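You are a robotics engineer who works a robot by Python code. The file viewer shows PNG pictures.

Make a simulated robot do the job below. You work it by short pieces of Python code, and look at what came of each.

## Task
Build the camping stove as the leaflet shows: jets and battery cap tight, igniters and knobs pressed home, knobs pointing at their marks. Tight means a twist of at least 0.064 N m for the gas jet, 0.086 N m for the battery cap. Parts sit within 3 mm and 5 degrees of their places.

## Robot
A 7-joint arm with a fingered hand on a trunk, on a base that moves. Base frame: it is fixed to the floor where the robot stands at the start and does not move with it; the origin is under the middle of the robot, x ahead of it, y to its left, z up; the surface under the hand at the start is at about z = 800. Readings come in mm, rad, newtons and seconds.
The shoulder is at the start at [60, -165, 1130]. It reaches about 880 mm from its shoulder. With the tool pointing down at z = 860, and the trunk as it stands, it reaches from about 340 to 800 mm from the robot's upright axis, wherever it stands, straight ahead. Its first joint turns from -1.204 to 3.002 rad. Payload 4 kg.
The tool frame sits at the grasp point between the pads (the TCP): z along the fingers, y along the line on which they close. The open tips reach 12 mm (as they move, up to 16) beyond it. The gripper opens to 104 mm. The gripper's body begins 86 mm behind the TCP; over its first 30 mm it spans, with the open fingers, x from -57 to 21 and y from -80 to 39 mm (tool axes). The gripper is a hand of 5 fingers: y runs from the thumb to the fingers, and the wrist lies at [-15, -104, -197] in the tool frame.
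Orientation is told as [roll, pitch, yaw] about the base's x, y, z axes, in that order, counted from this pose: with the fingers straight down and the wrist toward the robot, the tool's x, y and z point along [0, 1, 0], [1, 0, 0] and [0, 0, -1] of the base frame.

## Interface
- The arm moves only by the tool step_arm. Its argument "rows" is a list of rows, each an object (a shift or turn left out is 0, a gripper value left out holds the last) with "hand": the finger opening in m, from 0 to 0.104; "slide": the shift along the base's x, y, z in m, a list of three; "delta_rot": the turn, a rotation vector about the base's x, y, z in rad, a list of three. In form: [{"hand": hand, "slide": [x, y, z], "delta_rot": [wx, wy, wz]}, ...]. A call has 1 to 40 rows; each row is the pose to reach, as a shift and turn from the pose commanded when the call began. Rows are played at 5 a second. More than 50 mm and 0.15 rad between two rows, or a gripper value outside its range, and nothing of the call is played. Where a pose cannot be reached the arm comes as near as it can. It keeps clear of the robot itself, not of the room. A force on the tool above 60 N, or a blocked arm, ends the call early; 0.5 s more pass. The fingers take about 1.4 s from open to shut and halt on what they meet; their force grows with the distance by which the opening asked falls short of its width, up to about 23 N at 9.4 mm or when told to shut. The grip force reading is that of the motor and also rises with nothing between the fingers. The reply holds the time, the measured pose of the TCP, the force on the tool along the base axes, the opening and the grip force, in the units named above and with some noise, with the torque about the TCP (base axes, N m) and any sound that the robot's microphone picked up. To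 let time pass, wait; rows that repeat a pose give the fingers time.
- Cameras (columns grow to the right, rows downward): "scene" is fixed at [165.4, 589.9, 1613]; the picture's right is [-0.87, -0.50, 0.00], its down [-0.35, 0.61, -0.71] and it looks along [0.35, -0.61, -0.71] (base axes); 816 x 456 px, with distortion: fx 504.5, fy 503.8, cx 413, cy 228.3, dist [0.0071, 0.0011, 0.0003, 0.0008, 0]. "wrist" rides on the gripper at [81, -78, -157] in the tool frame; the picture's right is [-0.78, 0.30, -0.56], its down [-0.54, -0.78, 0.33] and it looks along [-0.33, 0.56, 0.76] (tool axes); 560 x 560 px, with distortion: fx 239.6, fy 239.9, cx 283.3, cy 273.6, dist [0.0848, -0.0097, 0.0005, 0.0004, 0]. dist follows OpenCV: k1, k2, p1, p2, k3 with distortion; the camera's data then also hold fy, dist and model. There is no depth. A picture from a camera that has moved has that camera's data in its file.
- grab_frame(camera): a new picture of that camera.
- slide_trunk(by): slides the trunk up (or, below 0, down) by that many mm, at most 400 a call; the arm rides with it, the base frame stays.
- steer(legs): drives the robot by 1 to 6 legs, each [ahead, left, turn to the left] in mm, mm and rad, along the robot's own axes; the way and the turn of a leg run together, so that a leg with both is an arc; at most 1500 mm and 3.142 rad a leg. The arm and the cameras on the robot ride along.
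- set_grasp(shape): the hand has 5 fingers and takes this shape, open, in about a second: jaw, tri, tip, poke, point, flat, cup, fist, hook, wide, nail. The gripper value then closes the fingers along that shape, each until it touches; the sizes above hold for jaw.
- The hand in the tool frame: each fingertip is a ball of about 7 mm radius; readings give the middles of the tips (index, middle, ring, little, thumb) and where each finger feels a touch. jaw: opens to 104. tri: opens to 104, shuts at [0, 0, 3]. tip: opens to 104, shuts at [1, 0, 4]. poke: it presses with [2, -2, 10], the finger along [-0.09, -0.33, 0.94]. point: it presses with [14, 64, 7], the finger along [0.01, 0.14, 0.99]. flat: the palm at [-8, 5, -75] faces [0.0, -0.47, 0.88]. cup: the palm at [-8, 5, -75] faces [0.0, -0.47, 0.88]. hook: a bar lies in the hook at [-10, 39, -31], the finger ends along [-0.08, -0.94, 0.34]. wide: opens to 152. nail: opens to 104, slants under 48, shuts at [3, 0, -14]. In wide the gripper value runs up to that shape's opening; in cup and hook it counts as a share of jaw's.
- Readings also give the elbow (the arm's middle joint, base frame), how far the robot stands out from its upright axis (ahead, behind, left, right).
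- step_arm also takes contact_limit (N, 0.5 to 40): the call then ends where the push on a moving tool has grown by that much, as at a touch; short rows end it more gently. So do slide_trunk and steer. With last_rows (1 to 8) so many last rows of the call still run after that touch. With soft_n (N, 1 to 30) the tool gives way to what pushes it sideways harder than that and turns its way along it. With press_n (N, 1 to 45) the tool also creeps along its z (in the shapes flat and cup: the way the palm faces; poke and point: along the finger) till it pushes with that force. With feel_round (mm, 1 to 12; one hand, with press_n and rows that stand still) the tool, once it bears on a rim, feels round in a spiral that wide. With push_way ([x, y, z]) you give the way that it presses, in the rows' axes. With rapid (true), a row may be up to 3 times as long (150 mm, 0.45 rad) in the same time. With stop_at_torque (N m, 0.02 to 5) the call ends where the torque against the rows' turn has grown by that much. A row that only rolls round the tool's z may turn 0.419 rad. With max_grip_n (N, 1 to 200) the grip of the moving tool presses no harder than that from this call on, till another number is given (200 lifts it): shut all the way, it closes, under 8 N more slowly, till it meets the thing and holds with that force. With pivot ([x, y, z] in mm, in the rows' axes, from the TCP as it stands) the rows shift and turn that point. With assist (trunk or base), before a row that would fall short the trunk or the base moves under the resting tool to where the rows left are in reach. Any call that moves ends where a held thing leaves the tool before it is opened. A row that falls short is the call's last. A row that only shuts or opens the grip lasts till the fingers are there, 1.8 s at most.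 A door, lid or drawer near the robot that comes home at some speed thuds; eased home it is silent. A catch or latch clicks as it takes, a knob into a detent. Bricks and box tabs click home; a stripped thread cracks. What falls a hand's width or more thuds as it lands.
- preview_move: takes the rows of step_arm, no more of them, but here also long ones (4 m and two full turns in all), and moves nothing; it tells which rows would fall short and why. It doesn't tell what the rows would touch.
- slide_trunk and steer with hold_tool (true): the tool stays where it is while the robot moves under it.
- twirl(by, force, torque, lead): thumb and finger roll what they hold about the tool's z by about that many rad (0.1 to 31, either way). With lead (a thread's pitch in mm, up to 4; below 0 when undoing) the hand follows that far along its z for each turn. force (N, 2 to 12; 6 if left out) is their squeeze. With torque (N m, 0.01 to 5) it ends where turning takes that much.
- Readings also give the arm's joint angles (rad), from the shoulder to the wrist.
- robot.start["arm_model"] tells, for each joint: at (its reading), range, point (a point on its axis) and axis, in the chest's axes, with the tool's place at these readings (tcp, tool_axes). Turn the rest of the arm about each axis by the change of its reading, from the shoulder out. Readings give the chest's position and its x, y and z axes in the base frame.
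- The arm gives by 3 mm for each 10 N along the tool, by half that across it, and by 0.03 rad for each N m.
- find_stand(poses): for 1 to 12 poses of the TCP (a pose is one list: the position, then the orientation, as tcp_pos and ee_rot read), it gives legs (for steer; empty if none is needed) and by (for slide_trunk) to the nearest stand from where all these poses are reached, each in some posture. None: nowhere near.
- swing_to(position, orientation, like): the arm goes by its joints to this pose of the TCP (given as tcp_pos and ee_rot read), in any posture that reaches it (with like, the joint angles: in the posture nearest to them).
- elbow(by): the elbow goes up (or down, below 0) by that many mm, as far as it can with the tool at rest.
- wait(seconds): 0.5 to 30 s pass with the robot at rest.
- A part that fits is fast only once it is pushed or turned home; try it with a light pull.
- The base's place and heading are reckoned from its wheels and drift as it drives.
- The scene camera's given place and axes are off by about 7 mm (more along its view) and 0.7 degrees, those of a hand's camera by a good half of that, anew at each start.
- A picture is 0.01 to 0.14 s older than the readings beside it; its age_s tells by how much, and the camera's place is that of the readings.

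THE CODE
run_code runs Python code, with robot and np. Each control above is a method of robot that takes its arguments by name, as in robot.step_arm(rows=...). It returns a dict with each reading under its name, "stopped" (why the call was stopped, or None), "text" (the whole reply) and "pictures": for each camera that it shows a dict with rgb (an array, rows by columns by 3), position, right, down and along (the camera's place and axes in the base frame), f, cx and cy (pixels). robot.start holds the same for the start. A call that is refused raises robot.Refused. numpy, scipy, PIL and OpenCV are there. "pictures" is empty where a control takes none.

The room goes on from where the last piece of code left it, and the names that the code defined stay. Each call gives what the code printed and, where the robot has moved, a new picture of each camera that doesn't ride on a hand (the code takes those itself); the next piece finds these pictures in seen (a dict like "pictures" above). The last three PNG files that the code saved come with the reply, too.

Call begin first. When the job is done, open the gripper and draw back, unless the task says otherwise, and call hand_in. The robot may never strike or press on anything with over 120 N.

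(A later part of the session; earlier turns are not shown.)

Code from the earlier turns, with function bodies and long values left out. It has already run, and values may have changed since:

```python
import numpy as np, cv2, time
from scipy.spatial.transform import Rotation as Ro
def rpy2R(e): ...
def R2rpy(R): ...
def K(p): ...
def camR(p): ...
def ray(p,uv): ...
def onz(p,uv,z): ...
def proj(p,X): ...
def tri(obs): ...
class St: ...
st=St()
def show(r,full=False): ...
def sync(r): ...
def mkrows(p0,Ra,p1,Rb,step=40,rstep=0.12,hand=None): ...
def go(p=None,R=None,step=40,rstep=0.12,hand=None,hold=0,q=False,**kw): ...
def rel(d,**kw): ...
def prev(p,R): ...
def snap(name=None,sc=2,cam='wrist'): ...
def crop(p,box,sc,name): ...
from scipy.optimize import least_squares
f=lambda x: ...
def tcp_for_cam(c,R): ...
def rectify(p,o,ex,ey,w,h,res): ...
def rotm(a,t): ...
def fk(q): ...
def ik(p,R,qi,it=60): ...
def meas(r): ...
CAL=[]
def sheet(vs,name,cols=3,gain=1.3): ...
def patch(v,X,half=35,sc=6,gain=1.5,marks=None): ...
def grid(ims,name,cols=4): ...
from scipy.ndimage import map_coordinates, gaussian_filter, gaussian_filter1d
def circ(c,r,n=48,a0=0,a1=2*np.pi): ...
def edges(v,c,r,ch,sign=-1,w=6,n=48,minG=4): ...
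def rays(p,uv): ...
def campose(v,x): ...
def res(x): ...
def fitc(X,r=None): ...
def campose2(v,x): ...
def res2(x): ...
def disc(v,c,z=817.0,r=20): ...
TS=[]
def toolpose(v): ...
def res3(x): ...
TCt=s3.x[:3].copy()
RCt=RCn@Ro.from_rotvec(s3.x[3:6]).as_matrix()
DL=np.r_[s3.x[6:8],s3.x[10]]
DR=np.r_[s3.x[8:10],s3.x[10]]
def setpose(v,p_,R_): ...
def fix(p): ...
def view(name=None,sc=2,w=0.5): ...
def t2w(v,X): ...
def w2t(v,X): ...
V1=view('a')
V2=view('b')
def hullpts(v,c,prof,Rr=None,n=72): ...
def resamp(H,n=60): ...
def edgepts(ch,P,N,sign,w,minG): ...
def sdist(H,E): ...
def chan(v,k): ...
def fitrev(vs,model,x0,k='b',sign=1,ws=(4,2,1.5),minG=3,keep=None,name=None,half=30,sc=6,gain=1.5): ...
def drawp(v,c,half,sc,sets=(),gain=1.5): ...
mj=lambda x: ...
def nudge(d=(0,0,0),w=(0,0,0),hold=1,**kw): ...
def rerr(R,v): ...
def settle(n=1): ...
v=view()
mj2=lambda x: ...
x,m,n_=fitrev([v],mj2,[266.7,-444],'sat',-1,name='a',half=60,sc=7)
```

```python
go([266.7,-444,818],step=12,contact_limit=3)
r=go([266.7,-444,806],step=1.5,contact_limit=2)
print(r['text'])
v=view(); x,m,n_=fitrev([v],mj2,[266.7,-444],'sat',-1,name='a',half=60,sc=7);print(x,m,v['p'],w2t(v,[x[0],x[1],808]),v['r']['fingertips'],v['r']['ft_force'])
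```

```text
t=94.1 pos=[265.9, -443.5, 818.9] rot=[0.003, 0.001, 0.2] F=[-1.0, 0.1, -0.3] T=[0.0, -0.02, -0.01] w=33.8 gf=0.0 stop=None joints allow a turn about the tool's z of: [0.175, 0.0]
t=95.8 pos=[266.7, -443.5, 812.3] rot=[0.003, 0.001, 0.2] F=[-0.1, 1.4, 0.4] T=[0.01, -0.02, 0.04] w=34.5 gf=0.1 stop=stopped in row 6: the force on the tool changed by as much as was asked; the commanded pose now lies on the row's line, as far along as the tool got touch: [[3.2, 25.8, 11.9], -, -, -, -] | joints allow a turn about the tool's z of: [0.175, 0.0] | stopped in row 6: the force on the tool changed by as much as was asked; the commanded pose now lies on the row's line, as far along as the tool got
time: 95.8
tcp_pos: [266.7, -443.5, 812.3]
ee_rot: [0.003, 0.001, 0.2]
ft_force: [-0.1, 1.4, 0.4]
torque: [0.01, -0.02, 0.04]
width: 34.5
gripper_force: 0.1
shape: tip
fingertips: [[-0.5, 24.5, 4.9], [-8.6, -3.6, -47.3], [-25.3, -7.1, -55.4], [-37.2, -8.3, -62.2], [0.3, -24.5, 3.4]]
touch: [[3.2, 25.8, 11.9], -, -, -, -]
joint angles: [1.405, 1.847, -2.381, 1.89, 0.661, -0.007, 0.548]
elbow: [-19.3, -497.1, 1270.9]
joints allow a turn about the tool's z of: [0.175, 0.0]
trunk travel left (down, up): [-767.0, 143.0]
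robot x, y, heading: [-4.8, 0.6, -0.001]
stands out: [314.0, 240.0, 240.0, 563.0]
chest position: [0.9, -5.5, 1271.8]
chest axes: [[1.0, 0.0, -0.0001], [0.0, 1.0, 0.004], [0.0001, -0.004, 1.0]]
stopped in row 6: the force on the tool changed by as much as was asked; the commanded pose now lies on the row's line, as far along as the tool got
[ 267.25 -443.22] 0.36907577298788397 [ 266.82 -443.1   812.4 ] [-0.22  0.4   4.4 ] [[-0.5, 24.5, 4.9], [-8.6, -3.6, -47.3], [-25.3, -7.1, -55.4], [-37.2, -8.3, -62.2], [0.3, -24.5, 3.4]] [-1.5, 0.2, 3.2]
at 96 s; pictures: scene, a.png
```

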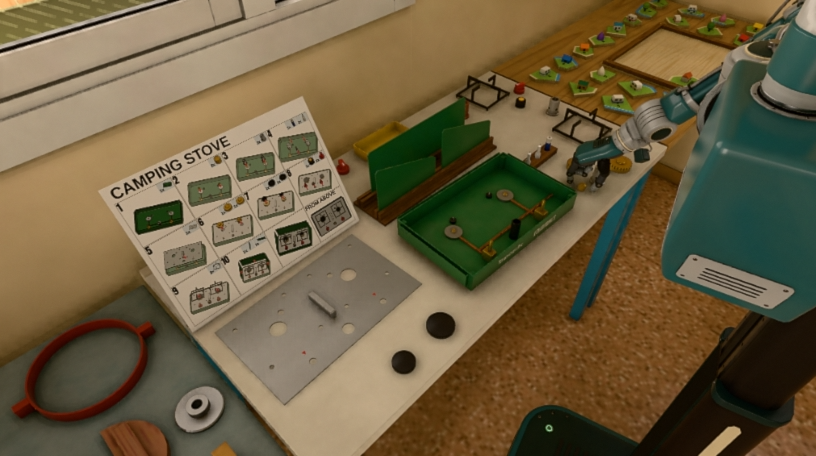

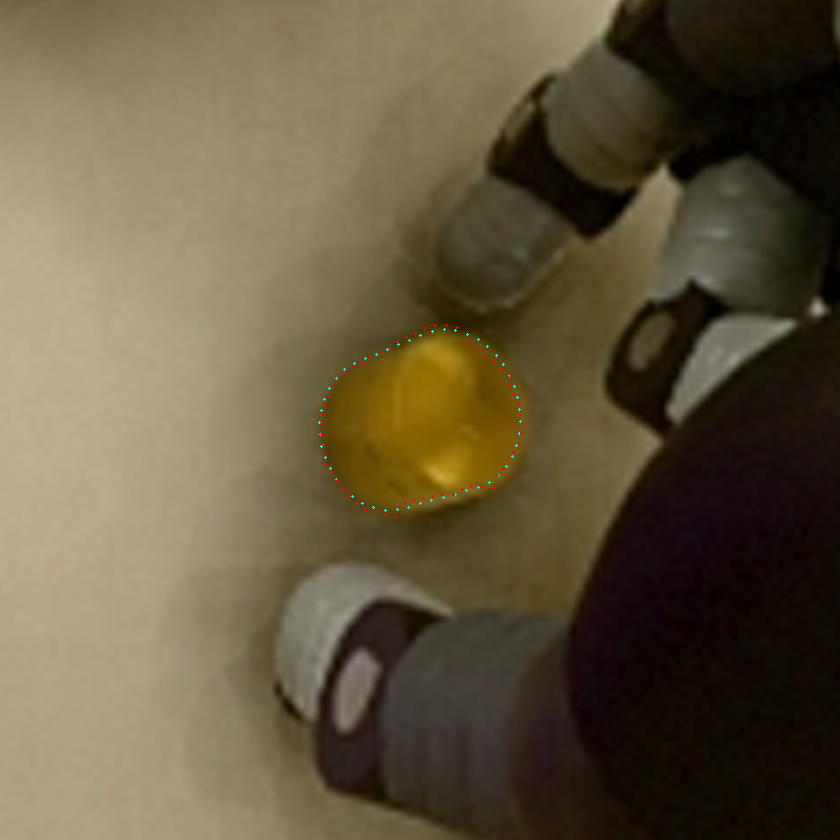

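```python
def grip(w,n=1,**kw):
    r=robot.step_arm(rows=[{'hand':w/1000}]*n,**kw); st.last=r; show(r); return r
rel([0,0,2],hold=1)
Vp=view()
r=grip(0,2,max_grip_n=8); print(r['fingertips'])
Vg=view()
rel([0,0,30],step=8)
Vh=view()
print(Vp['p'],Vg['p'],Vh['r']['width'])
grid([patch(v,t2w(v,[0,0,4])[0],40,7) for v in (Vp,Vg,Vh)],'a',3)
```

```text
t=97.0 pos=[267.1, -445.0, 814.7] rot=[0.003, 0.001, 0.198] F=[0.3, -0.3, 0.2] T=[0.01, 0.0, 0.0] w=34.1 gf=0.0 stop=None joints allow a turn about the tool's z of: [0.175, 0.0]
t=99.4 pos=[267.1, -444.9, 814.6] rot=[0.003, 0.001, 0.198] F=[0.0, 0.6, 0.6] T=[0.02, 0.02, 0.01] w=13.7 gf=8.2 stop=None mean force: [-0.13, 0.09, 0.29] | touch: [[1.4, 9.0, 3.3], -, -, -, [0.2, -8.9, 3.4]] | joints allow a turn about the tool's z of: [0.175, 0.0]
[[1.5, 13.2, 3.9], [-8.4, -2.5, -54.6], [-25.2, -7.3, -62.5], [-35.9, -7.1, -67.1], [-0.5, -13.8, 2.5]]
t=101.1 pos=[266.0, -444.1, 844.0] rot=[0.003, 0.003, 0.2] F=[0.5, 0.4, -1.1] T=[-0.02, -0.01, -0.01] w=14.3 gf=7.6 stop=None touch: [[0.8, 9.4, 4.2], -, -, -, [0.1, -9.0, 2.6]] | joints allow a turn about the tool's z of: [0.0, 0.0]
[ 266.97 -444.11  814.69] [ 266.81 -444.21  814.58] 14.3
at 102 s; pictures: scene, a.png
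```

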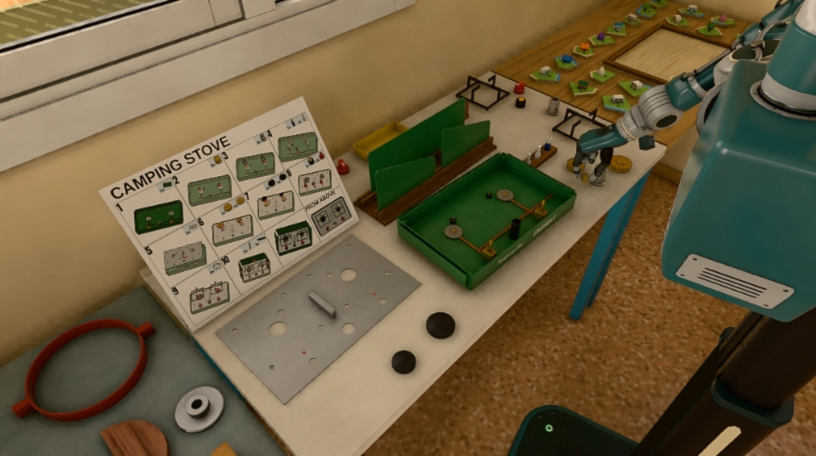

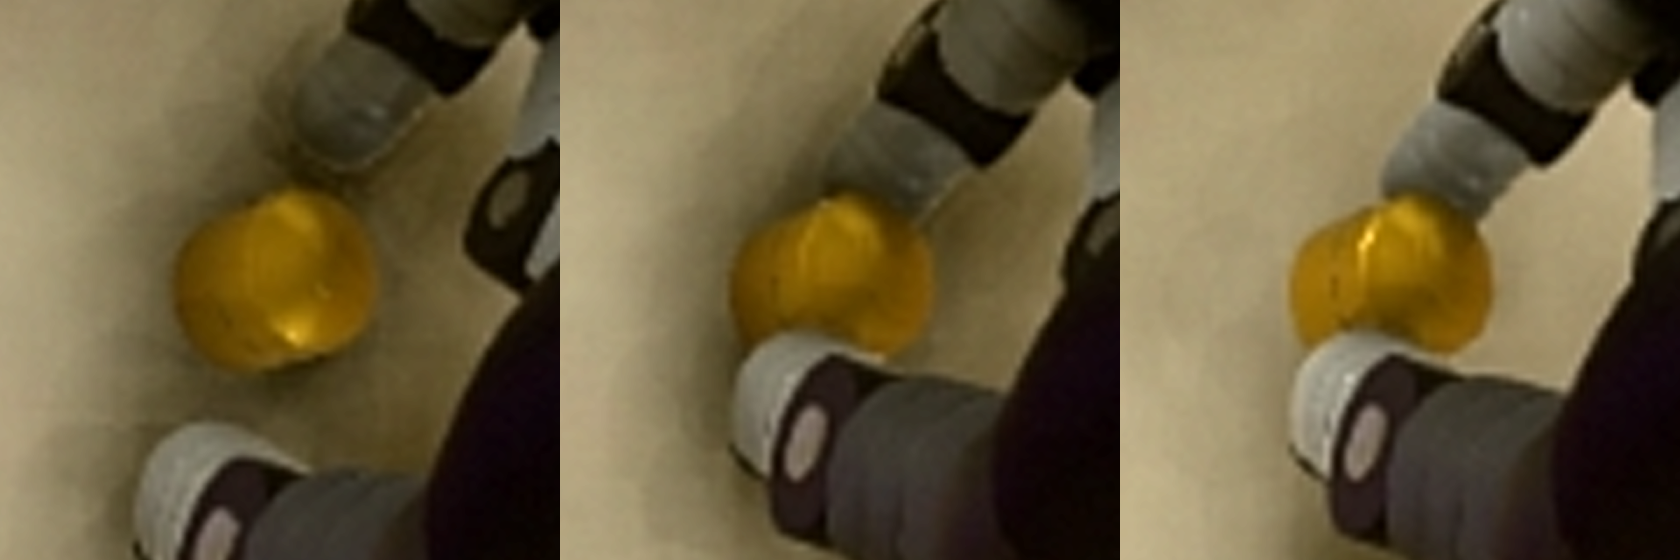

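```python
def tv(v):
    u=dict(v); u['position']=TCt; u['right'],u['down'],u['along']=RCt.T; return u
mjt=lambda x: ([x[0],x[1],0],[(8.7,14.3),(8.7,-0.3)])
kp=lambda v,P,N: ~((N[:,1]>0.6)&(N[:,0]<0.4))
for v in (Vp,Vg,Vh): print(fitrev([tv(v)],mjt,[0,0],'sat',-1,keep=kp,name='a',half=25,sc=12))
ms=lambda x: ([x[0],x[1],0],[(x[3],817.3),(x[3],x[2])])
print(fitrev([V1,CAL[1],CAL[4],CAL[2],TS[-1],CAL[9]],ms,[470.7,-141.6,824,3.3],'sat',-1,ws=(3,1.5),name='b',half=12,sc=14))
go([280,-430,900],step=30)
go([470.7,-141.6,900],rpy2R([0,0,0.2]))
print(st.last['joint angles'])
```

```text
(array([-0.46,  1.31]), 0.2908560541199705, 44)
(array([-0.29,  0.32]), 0.24649953328119523, 45)
(array([-0.65,  0.27]), 0.18008707816281344, 45)
(array([ 471.13, -141.18,  821.45,    3.87]), 0.32910199855632527, 358)
t=102.5 pos=[280.9, -429.1, 900.3] rot=[0.001, 0.003, 0.198] F=[-0.1, 0.7, -0.2] T=[0.03, -0.03, 0.0] w=14.3 gf=8.4 stop=None touch: [[0.8, 9.4, 3.9], -, -, -, [-0.1, -8.7, 3.3]] | joints allow a turn about the tool's z of: [0.0, 0.0]
t=104.8 pos=[472.4, -142.4, 900.6] rot=[-0.002, -0.003, 0.2] F=[-1.2, -0.2, -0.6] T=[-0.01, 0.01, 0.01] w=14.4 gf=8.3 stop=None touch: [[0.3, 9.3, 3.6], -, -, -, [-0.1, -8.4, 2.7]] | joints allow a turn about the tool's z of: [1.92, -0.698]
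[1.194, 1.04, -1.723, 2.135, 0.492, -0.988, 1.257]
at 105 s; pictures: scene, a.png, b.png
```

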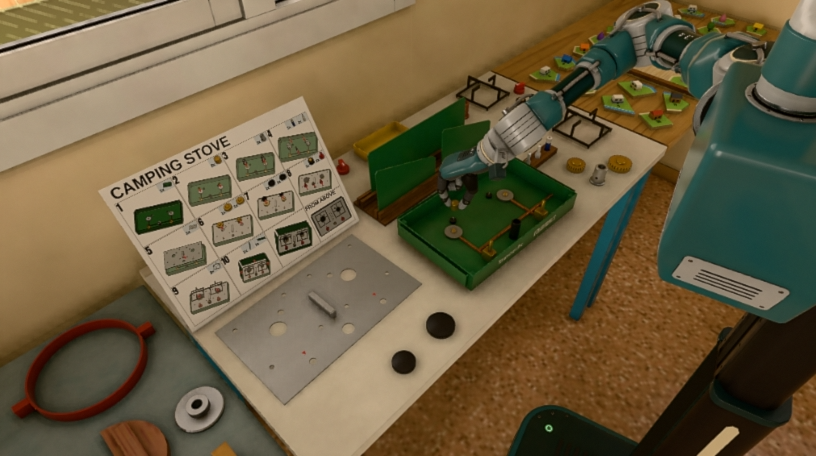

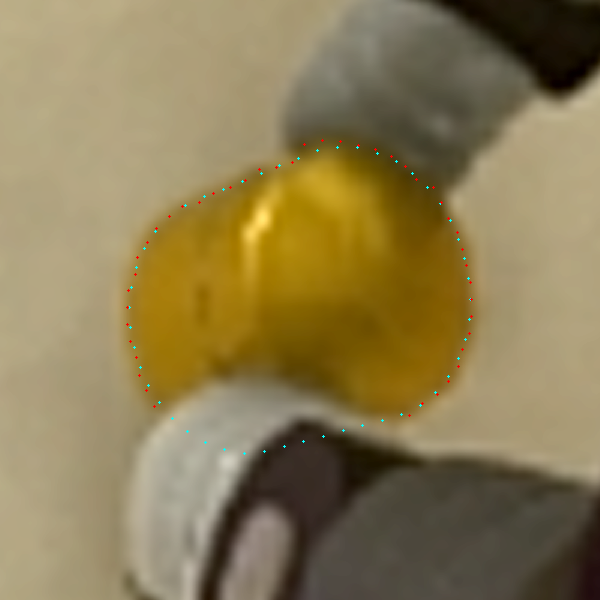

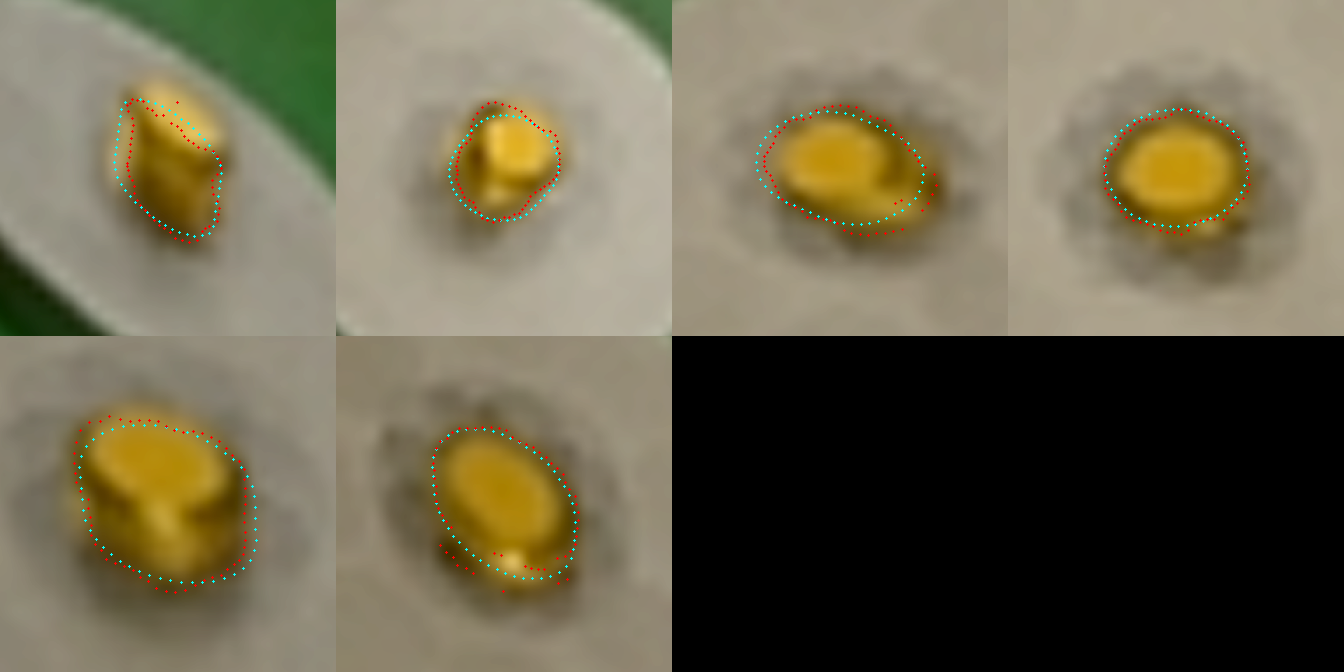

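```python
def disc(v,c,z=817.3,r=19.93,name=None):
    a=v['rgb'].astype(float); ch=a[...,2]; gr=(a[...,1]-a[...,0])/(a[...,1]+a[...,0]+5); c=np.r_[c[:2],z]
    for w in (4,2):
        P,N=resamp(proj(v,circ(c,r,72)),72); E=[]
        for p_,n_ in zip(P,N):
            e=edgepts(ch,[p_],[n_],-1,w,4)
            if len(e):
                o=e[0]+n_*4.5; i_=e[0]-n_*2
                go_,gi=map_coordinates(gr,[[o[1],i_[1]],[o[0],i_[0]]],order=1)
                if go_>0.12 and gi<0.05 and map_coordinates(ch,[[i_[1]],[i_[0]]],order=1)[0]>40: E.append(e[0])
        E=np.array(E); D=rays(v,E)@camR(v).T; o=v['position']; X=o+D*((z-o[2])/D[:,2])[:,None]
        y,m=fitc(X,r); c=np.r_[y[:2],z]
    if name: grid([drawp(v,proj(v,c)[0],50,8,[(proj(v,circ(c,r,40)),(0,255,255)),(E,(255,0,0))])],name,1)
    return c,len(X),m,fitc(X)[0][2]
def servo(find,off,tol=0.35,n=6,gain=1.0):
    # find(v)-> world target ; off: tool-frame point that should lie over it
    for i in range(n):
        v=view(); c=find(v); e=np.array(c[:2])-t2w(v,off)[0][:2]; w=rerr(st.R,v)
        print('servo',i,np.array(c),'err',e,'z',round(v['p'][2],1),'rot',w*1000)
        if np.linalg.norm(e)<tol: break
        if i<n-1: nudge(np.r_[e*gain,0])
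    st.p=np.r_[v['p'][:2],st.p[2]]
    return v,e
go([470.7,-141.6,865],step=20); print(settle())
go([470.7,-141.6,845],step=10,contact_limit=3)
OFF=np.array([-0.5,0.3,14.3])
v,e=servo(lambda v: disc(v,DL,name='a')[0],OFF); print(disc(v,DL))
```

```text
t=106.2 pos=[471.3, -142.8, 866.9] rot=[-0.002, -0.005, 0.202] F=[0.7, -0.2, -0.1] T=[-0.03, -0.01, -0.01] w=14.4 gf=8.2 stop=None touch: [[0.0, 8.2, 4.5], -, -, -, [0.3, -8.8, 3.0]] | joints allow a turn about the tool's z of: [2.094, -0.698]
(array([-0.11,  0.99, -2.04]), array([ 0.  ,  0.01, -0.  ]))
t=108.6 pos=[470.9, -141.6, 843.1] rot=[-0.001, 0.005, 0.197] F=[-0.6, -0.7, -0.6] T=[-0.04, 0.01, 0.03] w=14.4 gf=7.8 stop=None touch: [[0.6, 9.4, 4.5], -, -, -, [-0.3, -8.1, 3.1]] | joints allow a turn about the tool's z of: [2.094, -0.698]
servo 0 [ 468.87 -140.71  817.3 ] err [-1.68  1.15] z 843.7 rot [ 1.66 -3.66  0.45]
servo 1 [ 470.21 -141.03  817.3 ] err [-0.59  0.07] z 844.0 rot [ 2.01 -3.48  0.9 ]
servo 2 [ 470.23 -140.8   817.3 ] err [ 0.8  -0.37] z 845.0 rot [ 2.25 -3.39  1.97]
servo 3 [ 470.26 -140.89  817.3 ] err [ 0.76 -0.36] z 845.0 rot [ 2.23 -3.32  3.  ]
servo 4 [ 470.06 -141.45  817.3 ] err [-0.36  0.65] z 844.1 rot [ 2.02 -2.33  0.63]
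servo 5 [ 469.28 -140.57  817.3 ] err [ 0.34 -0.34] z 843.4 rot [ 2.85 -2.71  1.82]
(array([ 469.28, -140.57,  817.3 ]), 17, np.float64(0.0761509034411958), np.float64(19.969235075814893))
at 115 s; pictures: scene, a.png
```

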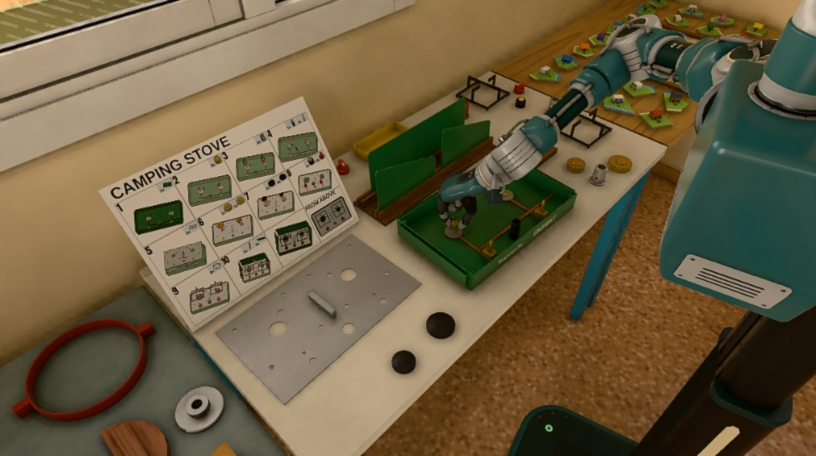

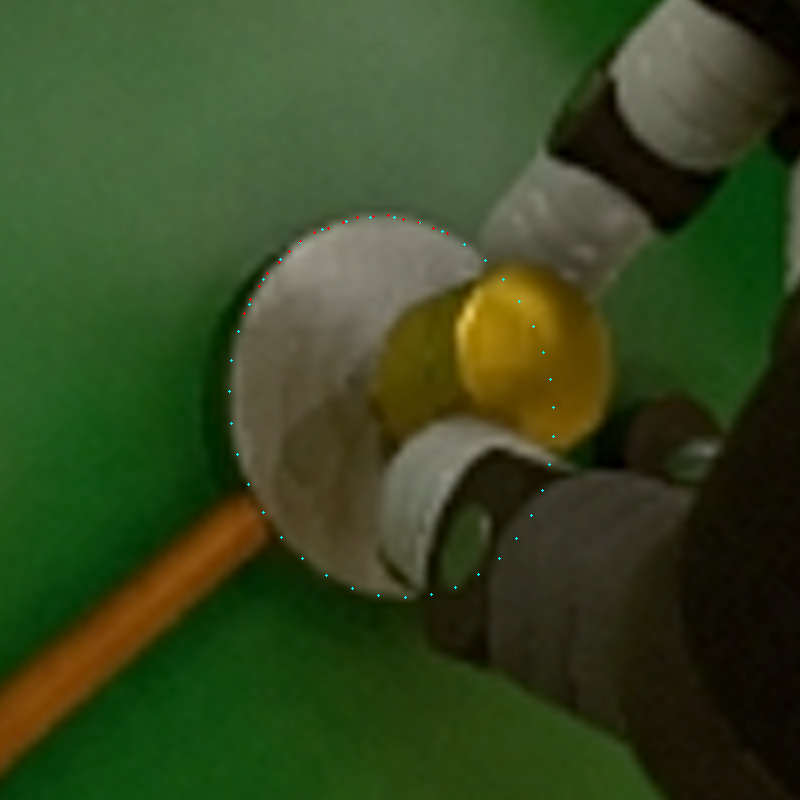

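```python
import inspect
def disc(v,c,z=817.3,r=19.93,name=None):
    a=v['rgb'].astype(float); ch=a[...,2]; gr=(a[...,1]-a[...,0])/(a[...,1]+a[...,0]+5); c=np.r_[c[:2],z]
    for w in (4,2):
        P,N=resamp(proj(v,circ(c,r,72)),72); E=[]
        for p_,n_ in zip(P,N):
            e=edgepts(ch,[p_],[n_],-1,w,2)
            if len(e):
                o=e[0]+n_*4.5; i_=e[0]-n_*2
                go_,gi=map_coordinates(gr,[[o[1],i_[1]],[o[0],i_[0]]],order=1)
                if go_>0.12 and gi<0.05 and map_coordinates(ch,[[i_[1]],[i_[0]]],order=1)[0]>12: E.append(e[0])
        E=np.array(E); D=rays(v,E)@camR(v).T; o=v['position']; X=o+D*((z-o[2])/D[:,2])[:,None]
        y,m=fitc(X,r); c=np.r_[y[:2],z]
    if name: grid([drawp(v,proj(v,c)[0],50,8,[(proj(v,circ(c,r,40)),(0,255,255)),(E,(255,0,0))])],name,1)
    return c,len(X),m,fitc(X)[0][2]
print(disc(v,DL), w2t(v,disc(v,DL)[0]))
r=rel([0,0,-14],step=1.2,contact_limit=2.5)
v=view(); c=disc(v,DL,name='a'); print(c,v['p'],w2t(v,c[0]),v['r']['ft_force'],v['r']['torque'])
print(fitrev([tv(v)],mjt,[0,0],'sat',-1,keep=kp))
```

```text
(array([ 469.37, -140.61,  817.3 ]), 39, np.float64(0.08851021354395527), np.float64(19.945714356235037)) [-0.94  0.68 26.06]
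t=117.5 pos=[469.9, -141.2, 833.3] rot=[-0.001, 0.003, 0.199] F=[0.1, -0.3, -0.5] T=[0.02, -0.01, -0.02] w=14.4 gf=8.1 stop=stopped in row 12: the force on the tool changed by as much as was asked; the commanded pose now lies on the row's line, as far along as the tool got touch: [[0.4, 8.7, 4.4], -, -, -, [-0.2, -8.6, 3.1]] | joints allow a turn about the tool's z of: [2.094, -0.698] | stopped in row 12: the force on the tool changed by as much as was asked; the commanded pose now lies on the row's line, as far along as the tool got
(array([ 469.72, -141.45,  817.3 ]), 30, np.float64(0.08726549743382783), np.float64(19.94055782263135)) [ 470.03 -139.95  833.16] [-1.36 -0.56 15.87] [1.9, -1.3, 1.3] [0.0, 0.01, -0.04]
(array([-1.26,  0.78]), 0.3514812520494104, 44)
at 118 s; pictures: scene, a.png
```

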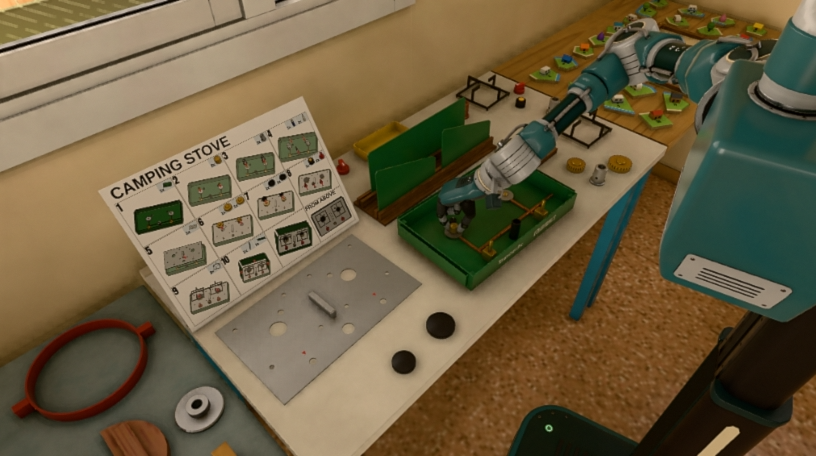

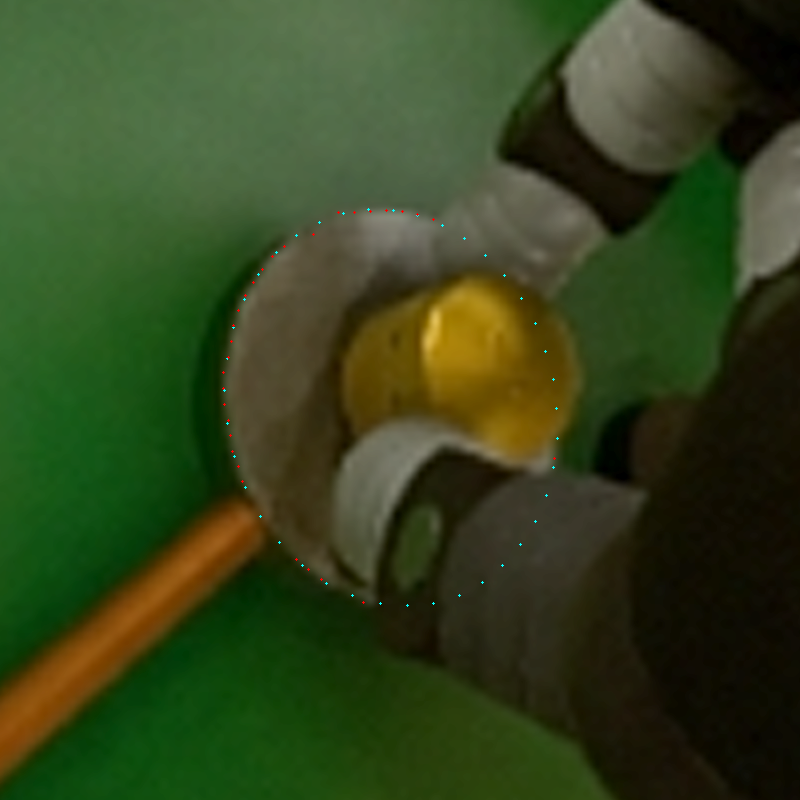

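```python
r=robot.twirl(by=12,force=8,torque=0.09,lead=1.0); show(r); sync(r)
v=view(); c=disc(v,DL,name='a'); print(c,v['p'],w2t(v,c[0]),v['r']['ft_force'],v['r']['torque'])
```

```text
t=148.2 pos=[470.1, -139.5, 830.0] rot=[-0.001, 0.003, 0.199] F=[-0.4, 0.6, -0.3] T=[-0.03, 0.01, -0.01] w=21.0 gf=0.1 stop=None fingers rolled: 12.13 | strokes: 15
(array([ 469.65, -140.95,  817.3 ]), 27, np.float64(0.1185509409684542), np.float64(19.793820420530878)) [ 470.08 -139.74  830.41] [-1.08 -0.62 13.11] [-0.2, -0.8, -1.2] [0.01, -0.02, 0.01]
at 149 s; pictures: scene, a.png
```

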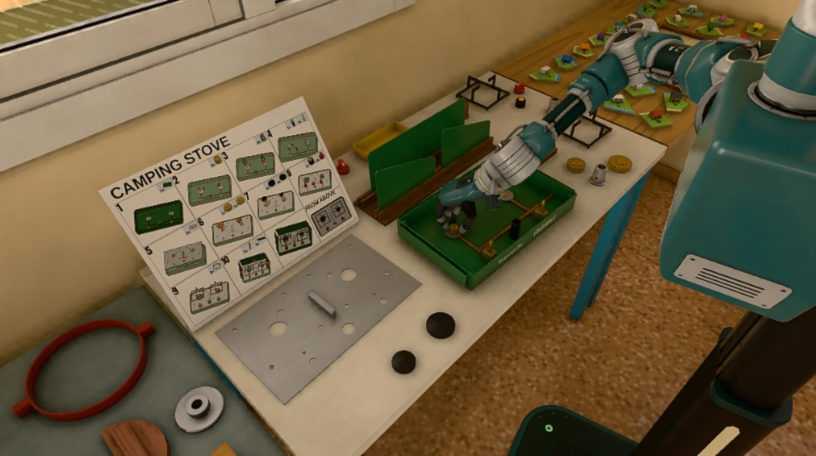

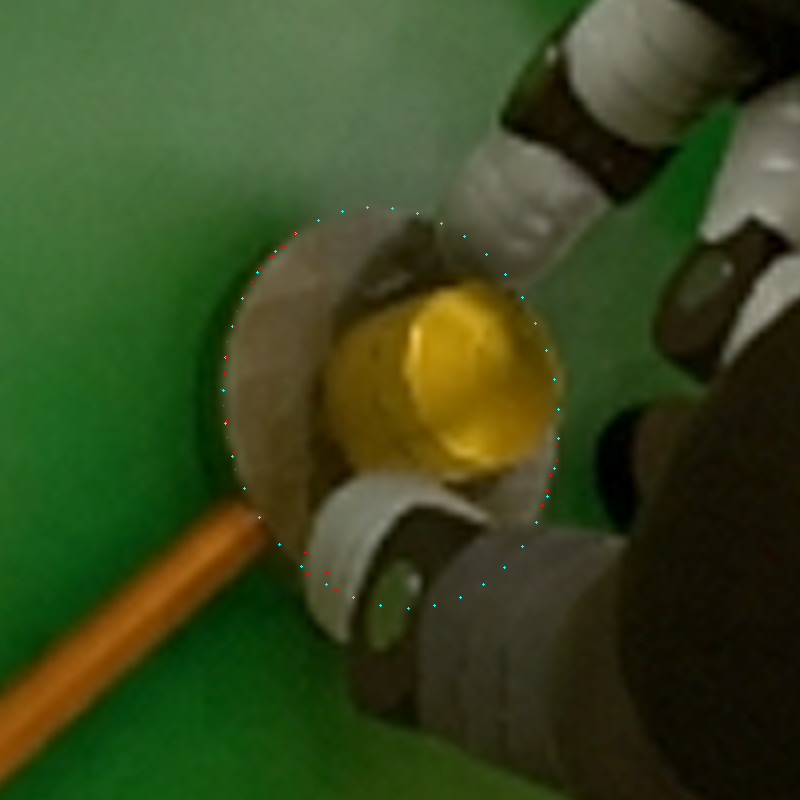

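```python
def jetz(v,c,name=None):
    m=lambda x: ([c[0]+x[1]*0,c[1],x[0]],[(8.7,0),(8.7,14.6)])
    return fitrev([v],m,[818,0],'sat',-1,keep=lambda v,P,N: ~((N[:,1]>0.6)&(N[:,0]<0.4)),name=name,half=25,sc=12)
print(jetz(v,c[0],'b'))
rel([0,0,1],hold=1)
r=robot.twirl(by=6,force=8,torque=0.09,lead=0.5); show(r); sync(r)
v=view(); c=disc(v,DL,name='a'); print(c,v['p'],w2t(v,c[0]),v['r']['ft_force'],v['r']['torque']);print(jetz(v,c[0],'c'))
```

```text
(array([817.25,   0.  ]), 0.5650563792626428, 41)
t=149.4 pos=[468.3, -139.5, 831.8] rot=[-0.001, 0.003, 0.199] F=[0.0, -0.2, 0.6] T=[-0.01, -0.01, 0.01] w=22.0 gf=0.1 stop=None joints allow a turn about the tool's z of: [2.094, -0.698]
t=183.7 pos=[484.8, -137.9, 832.0] rot=[0.0, 0.002, -1.979] F=[1.1, -2.3, 1.1] T=[-0.02, -0.01, 0.03] w=5.1 gf=0.0 stop=the grip shut on nothing mean force: [2.34, -2.25, 0.12] | touch: [[-4.0, 12.8, 3.6], -, -, -, -] | fingers rolled: 5.899 | strokes: 7 | stopped: the grip shut on nothing
(array([ 470.93, -139.92,  817.3 ]), 17, np.float64(0.1344041064611794), np.float64(19.659539654318046)) [ 485.73 -139.24  831.48] [-13.31   6.51  14.17] [1.0, -2.0, 0.0] [0.0, 0.02, 0.01]
(array([819.48,   0.  ]), 0.6175528410907987, 36)
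at 184 s; pictures: scene, b.png, a.png, c.png
```

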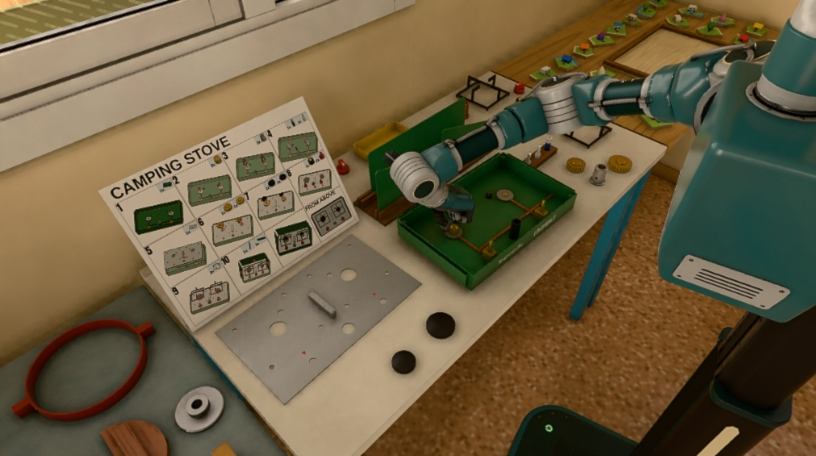

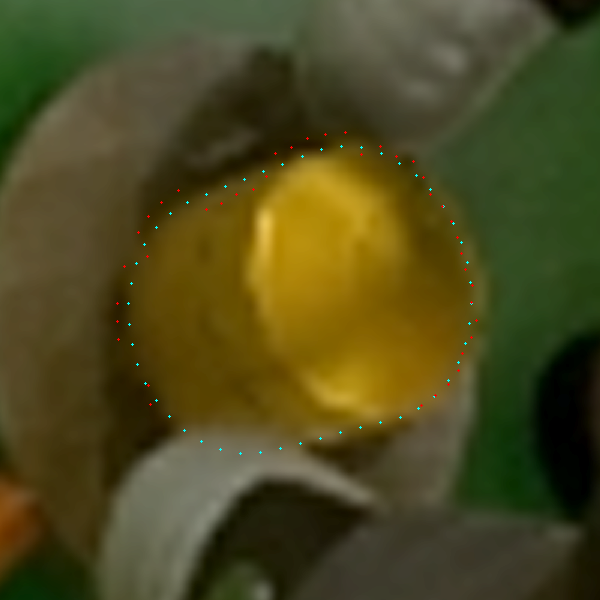

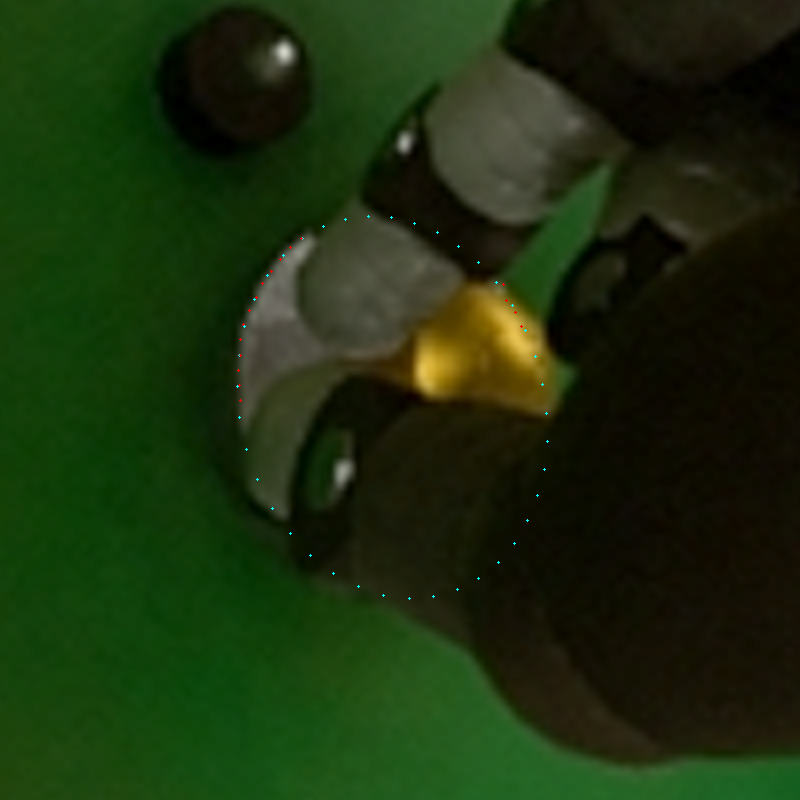

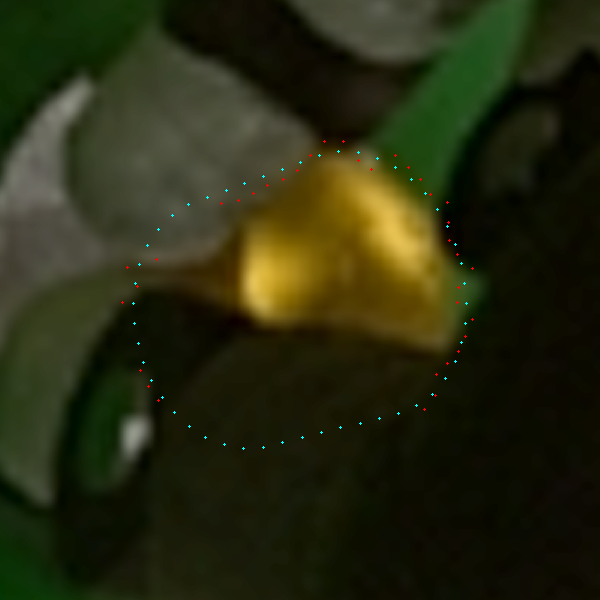

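```python
print(r['text'])
go(st.p+st.R@[3,0,0]+[0,0,2],hold=1)
rel([0,0,40],step=10)
go([470,-141,880],rpy2R([0,0,0.2]),hand=30,rstep=0.14)
print(st.last['joint angles'])
v=view('b'); c=disc(v,DL); print(c,v['p'],disc(v,DR));print(jetz(v,c[0],'a'))
```

```text
time: 183.7
tcp_pos: [484.8, -137.9, 832.0]
ee_rot: [0.0, 0.002, -1.979]
ft_force: [1.1, -2.3, 1.1]
mean force: [2.34, -2.25, 0.12]
torque: [-0.02, -0.01, 0.03]
width: 5.1
gripper_force: 0.0
shape: tip
fingertips: [[-0.6, 15.5, 3.8], [-9.6, -3.8, -47.8], [-25.2, -6.5, -56.8], [-37.1, -9.0, -63.5], [0.5, -4.4, 3.3]]
touch: [[-4.0, 12.8, 3.6], -, -, -, -]
joint angles: [1.005, 0.431, -1.456, 1.421, 0.974, -2.011, 2.976]
elbow: [331.1, -290.2, 1101.6]
trunk travel left (down, up): [-766.0, 144.0]
robot x, y, heading: [-4.8, 0.6, -0.001]
stands out: [570.0, 240.0, 240.0, 362.0]
chest position: [2.2, -3.3, 1270.9]
chest axes: [[1.0, 0.0001, -0.0029], [-0.0001, 1.0, 0.002], [0.0029, -0.002, 1.0]]
fingers rolled: 5.899
strokes: 7
stopped: the grip shut on nothing
t=184.8 pos=[485.1, -137.4, 833.5] rot=[-0.002, 0.002, -1.979] F=[-0.1, 0.5, 0.4] T=[0.0, -0.01, -0.02] w=0.1 gf=8.7 stop=stopped in row 1: the held thing left the tool; the commanded pose is now the measured one joints allow a turn about the tool's z of: [0.0, -2.967] | stopped in row 1: the held thing left the tool; the commanded pose is now the measured one
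t=185.9 pos=[486.4, -141.7, 862.3] rot=[0.0, 0.002, -1.979] F=[-0.3, 0.0, -0.7] T=[0.03, -0.01, 0.02] w=0.1 gf=8.0 stop=None out of reach, approached as far as the arm can: row 4 (row 4: joint 6, 7 at its end (1 is at the shoulder); short by 11.0 mm and 0.0 rad) | joints allow a turn about the tool's z of: [0.0, -2.793]
t=189.6 pos=[469.5, -139.3, 879.3] rot=[-0.003, -0.001, 0.205] F=[0.6, 0.4, 0.5] T=[-0.02, 0.0, -0.01] w=30.8 gf=0.0 stop=None joints allow a turn about the tool's z of: [1.92, -0.698]
[1.459, 0.949, -2.101, 2.101, 0.414, -0.894, 1.492]
(array([ 470.6 , -141.64,  817.3 ]), 58, np.float64(0.09860149018362208), np.float64(20.01909449766337)) [ 470.5  -137.71  880.66] (array([ 417.44, -313.56,  817.3 ]), 66, np.float64(0.10097222344599643), np.float64(20.00218464846283))
(array([816.9,   0. ]), 0.10423916332041472, 45)
at 190 s; pictures: scene, b.png, a.png
```

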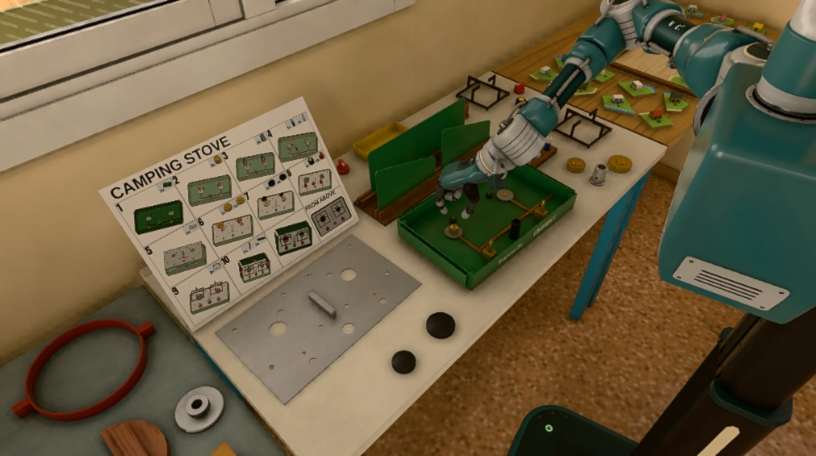

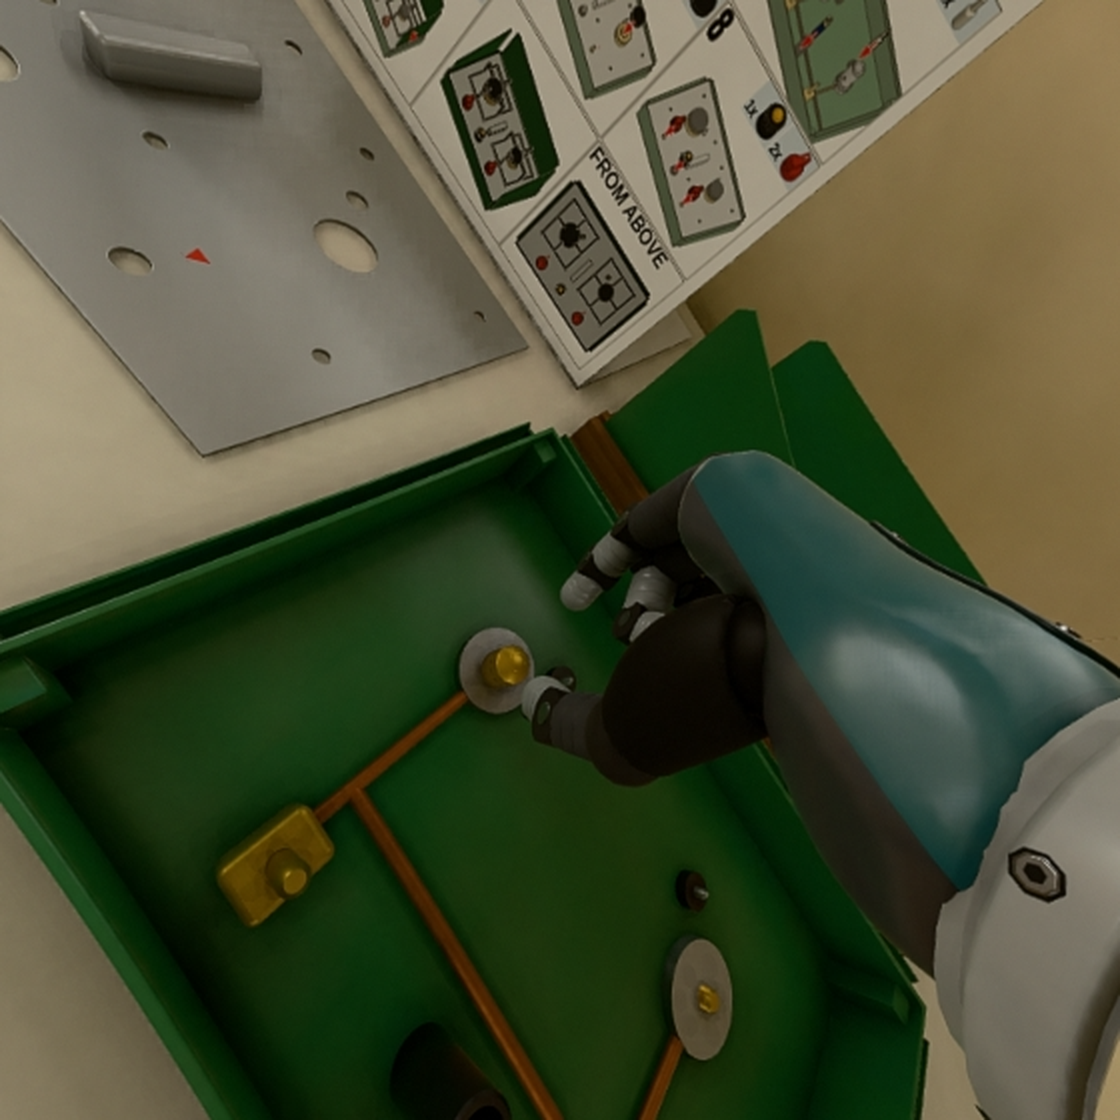

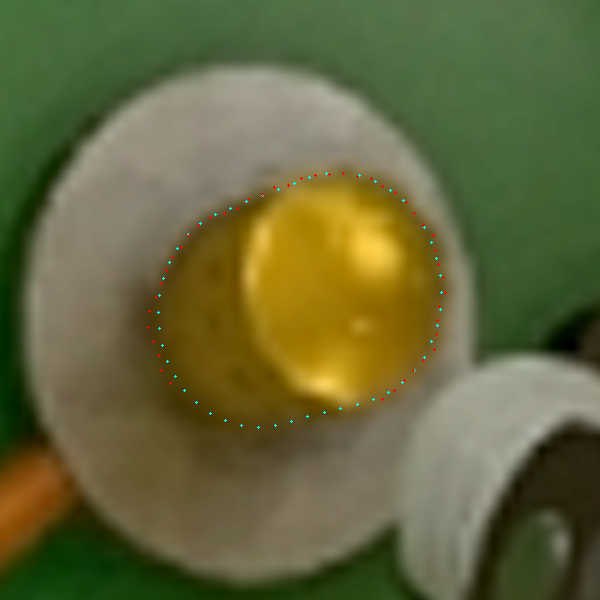

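```python
def ft(n=6,w=0.5):
    F=[];T=[]
    for i in range(n):
        r=robot.wait(seconds=w);F.append(r['ft_force']);T.append(r['torque'])
    st.last=r
    return np.mean(F,0),np.mean(T,0),np.std(T,0)
def yawR(a,R=None): return Ro.from_rotvec([0,0,a]).as_matrix()@(st.R if R is None else R)
go([470.5,-141.5,850],rpy2R([0,0,0.9]),step=15); settle()
v,e=servo(lambda v: disc(v,DL)[0],np.array([0.3,0,14]),tol=0.5,n=3)
go(np.r_[st.p[:2],831.3],step=5,contact_limit=3)
v=view(); print(v['p'],w2t(v,disc(v,DL,name='a')[0]))
np.set_printoptions(precision=3)
print(ft())
grip(0,2,max_grip_n=14)
print(ft())
for i in range(4):
    r=go(None,yawR(-0.08),rstep=0.04,q=True); print(r['ee_rot'],r['width'],ft(4))
    if abs(st.last['torque'][2])>0.1: break
np.set_printoptions(precision=2)
```

```text
t=191.8 pos=[471.4, -138.9, 849.7] rot=[0.001, -0.003, 0.907] F=[0.3, 0.2, 0.8] T=[0.02, 0.03, 0.0] w=30.8 gf=0.0 stop=None joints allow a turn about the tool's z of: [2.793, 0.0]
servo 0 [ 470.26 -141.57  817.3 ] err [-0.32 -0.17] z 850.3 rot [-2.71 -1.68  4.35]
t=194.6 pos=[470.3, -142.7, 830.8] rot=[0.001, -0.002, 0.895] F=[0.1, 0.4, 0.0] T=[0.01, -0.04, 0.0] w=30.8 gf=0.0 stop=None joints allow a turn about the tool's z of: [2.793, 0.0]
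[ 470.46 -142.14  829.09] [ 1.13 -0.74 11.79]
(array([ 0.117,  0.167, -0.1  ]), array([-0.002,  0.   , -0.003]), array([0.007, 0.02 , 0.016]))
t=199.8 pos=[471.7, -144.0, 830.3] rot=[0.0, -0.002, 0.894] F=[3.5, 0.0, 0.1] T=[0.04, -0.05, -0.08] w=11.2 gf=14.2 stop=None mean force: [1.27, 0.21, 0.15] | touch: [[2.4, 8.6, 4.9], -, -, -, [2.8, -9.2, 3.2]] | joints allow a turn about the tool's z of: [2.793, 0.0]
(array([ 4.367,  0.367, -0.3  ]), array([ 0.023, -0.052, -0.01 ]), array([0.022, 0.027, 0.03 ]))
[-0.002, -0.005, 0.817] 11.2 (array([ 3.375, -1.45 ,  0.3  ]), array([ 0.015, -0.01 ,  0.02 ]), array([0.017, 0.012, 0.027]))
[-0.006, -0.003, 0.737] 10.7 (array([ 3.575, -2.675,  0.475]), array([ 0.028, -0.028,  0.03 ]), array([0.015, 0.004, 0.012]))
[-0.005, -0.004, 0.662] 10.7 (array([ 2.85 , -1.275, -0.2  ]), array([ 0.013, -0.045,  0.055]), array([0.008, 0.021, 0.035]))
[-0.004, -0.006, 0.575] 10.7 (array([ 2.55 , -1.775,  1.75 ]), array([ 0.007, -0.012,  0.092]), array([0.008, 0.018, 0.008]))
at 214 s; pictures: scene, a.png
```

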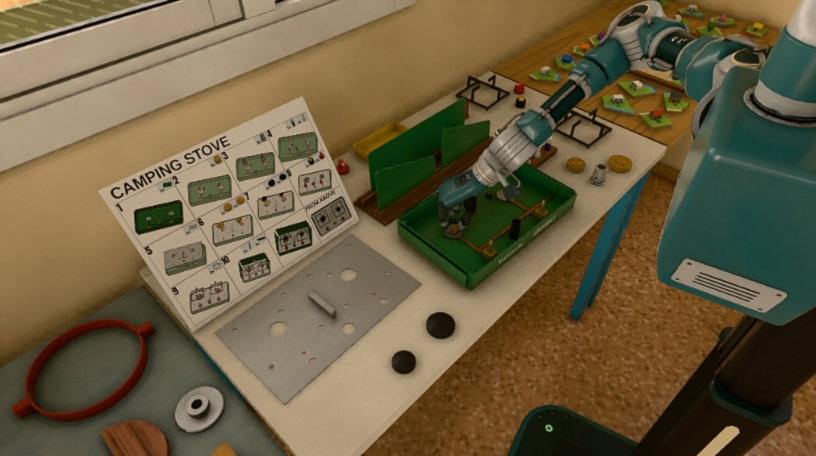

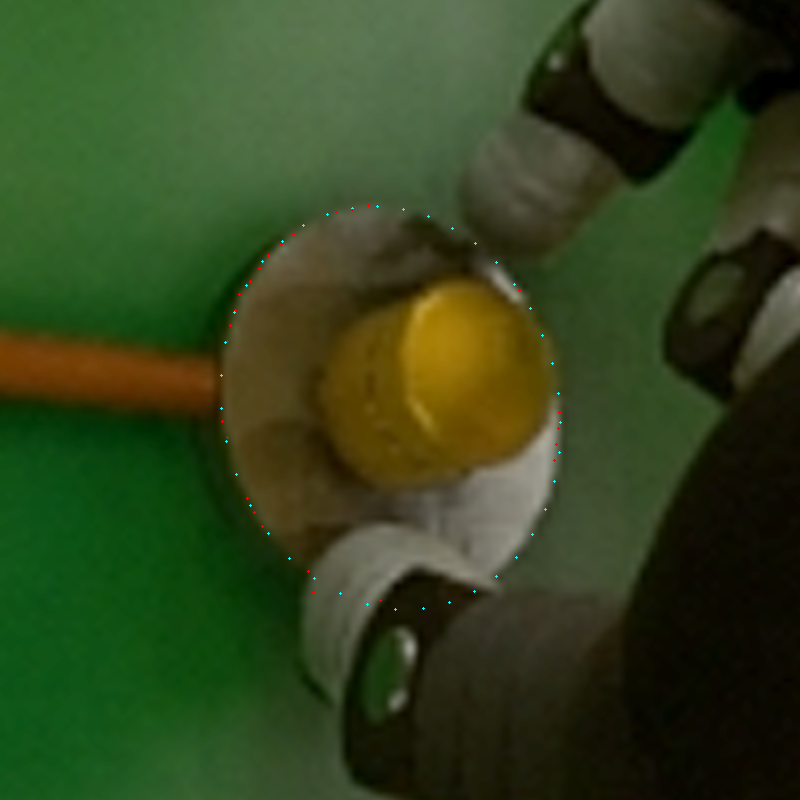

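```python
np.set_printoptions(precision=3)
print(ft(10))
r=go(None,yawR(-0.04),rstep=0.04,q=True); print(r['ee_rot'],r['width'],ft(10)); show(st.last)
np.set_printoptions(precision=2)
grip(30,1)
rel([0,0,50],step=15)
v=view(); c=disc(v,DL); print(c,v['p'],disc(v,DR));print(jetz(v,c[0],'a'))
```

```text
(array([ 2.57, -2.4 ,  1.48]), array([ 0.006, -0.016,  0.089]), array([0.027, 0.018, 0.017]))
[-0.005, -0.005, 0.538] 10.7 (array([ 2.41, -1.91,  0.74]), array([ 0.02, -0.02,  0.12]), array([0.016, 0.01 , 0.017]))
t=225.3 pos=[471.5, -143.2, 829.8] rot=[-0.005, -0.003, 0.538] F=[2.2, -1.4, 0.0] T=[0.01, -0.01, 0.13] w=10.7 gf=14.5 stop=None mean force: [2.38, -2.05, 1.13] | touch: [[3.9, 8.8, 5.0], -, -, -, [2.4, -8.9, 2.8]]
t=226.8 pos=[470.5, -142.3, 829.6] rot=[-0.003, -0.001, 0.537] F=[-0.5, -0.7, -0.1] T=[-0.01, -0.01, 0.01] w=29.8 gf=0.0 stop=None mean force: [0.8, -0.16, 0.17] | joints allow a turn about the tool's z of: [2.443, -0.349]
t=228.2 pos=[469.8, -140.8, 879.0] rot=[-0.003, 0.0, 0.537] F=[0.2, 0.5, -0.1] T=[0.0, -0.02, -0.01] w=29.5 gf=0.0 stop=None joints allow a turn about the tool's z of: [2.269, -0.349]
(array([ 469.24, -140.7 ,  817.3 ]), 55, np.float64(0.09777568996139863), np.float64(19.882487593950916)) [ 469.38 -140.74  879.73] (array([ 415.99, -311.68,  817.3 ]), 28, np.float64(0.07458531876444496), np.float64(19.958835009780312))
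(array([816.66,   0.  ]), 0.1960373237087083, 45)
at 229 s; pictures: scene, a.png
```

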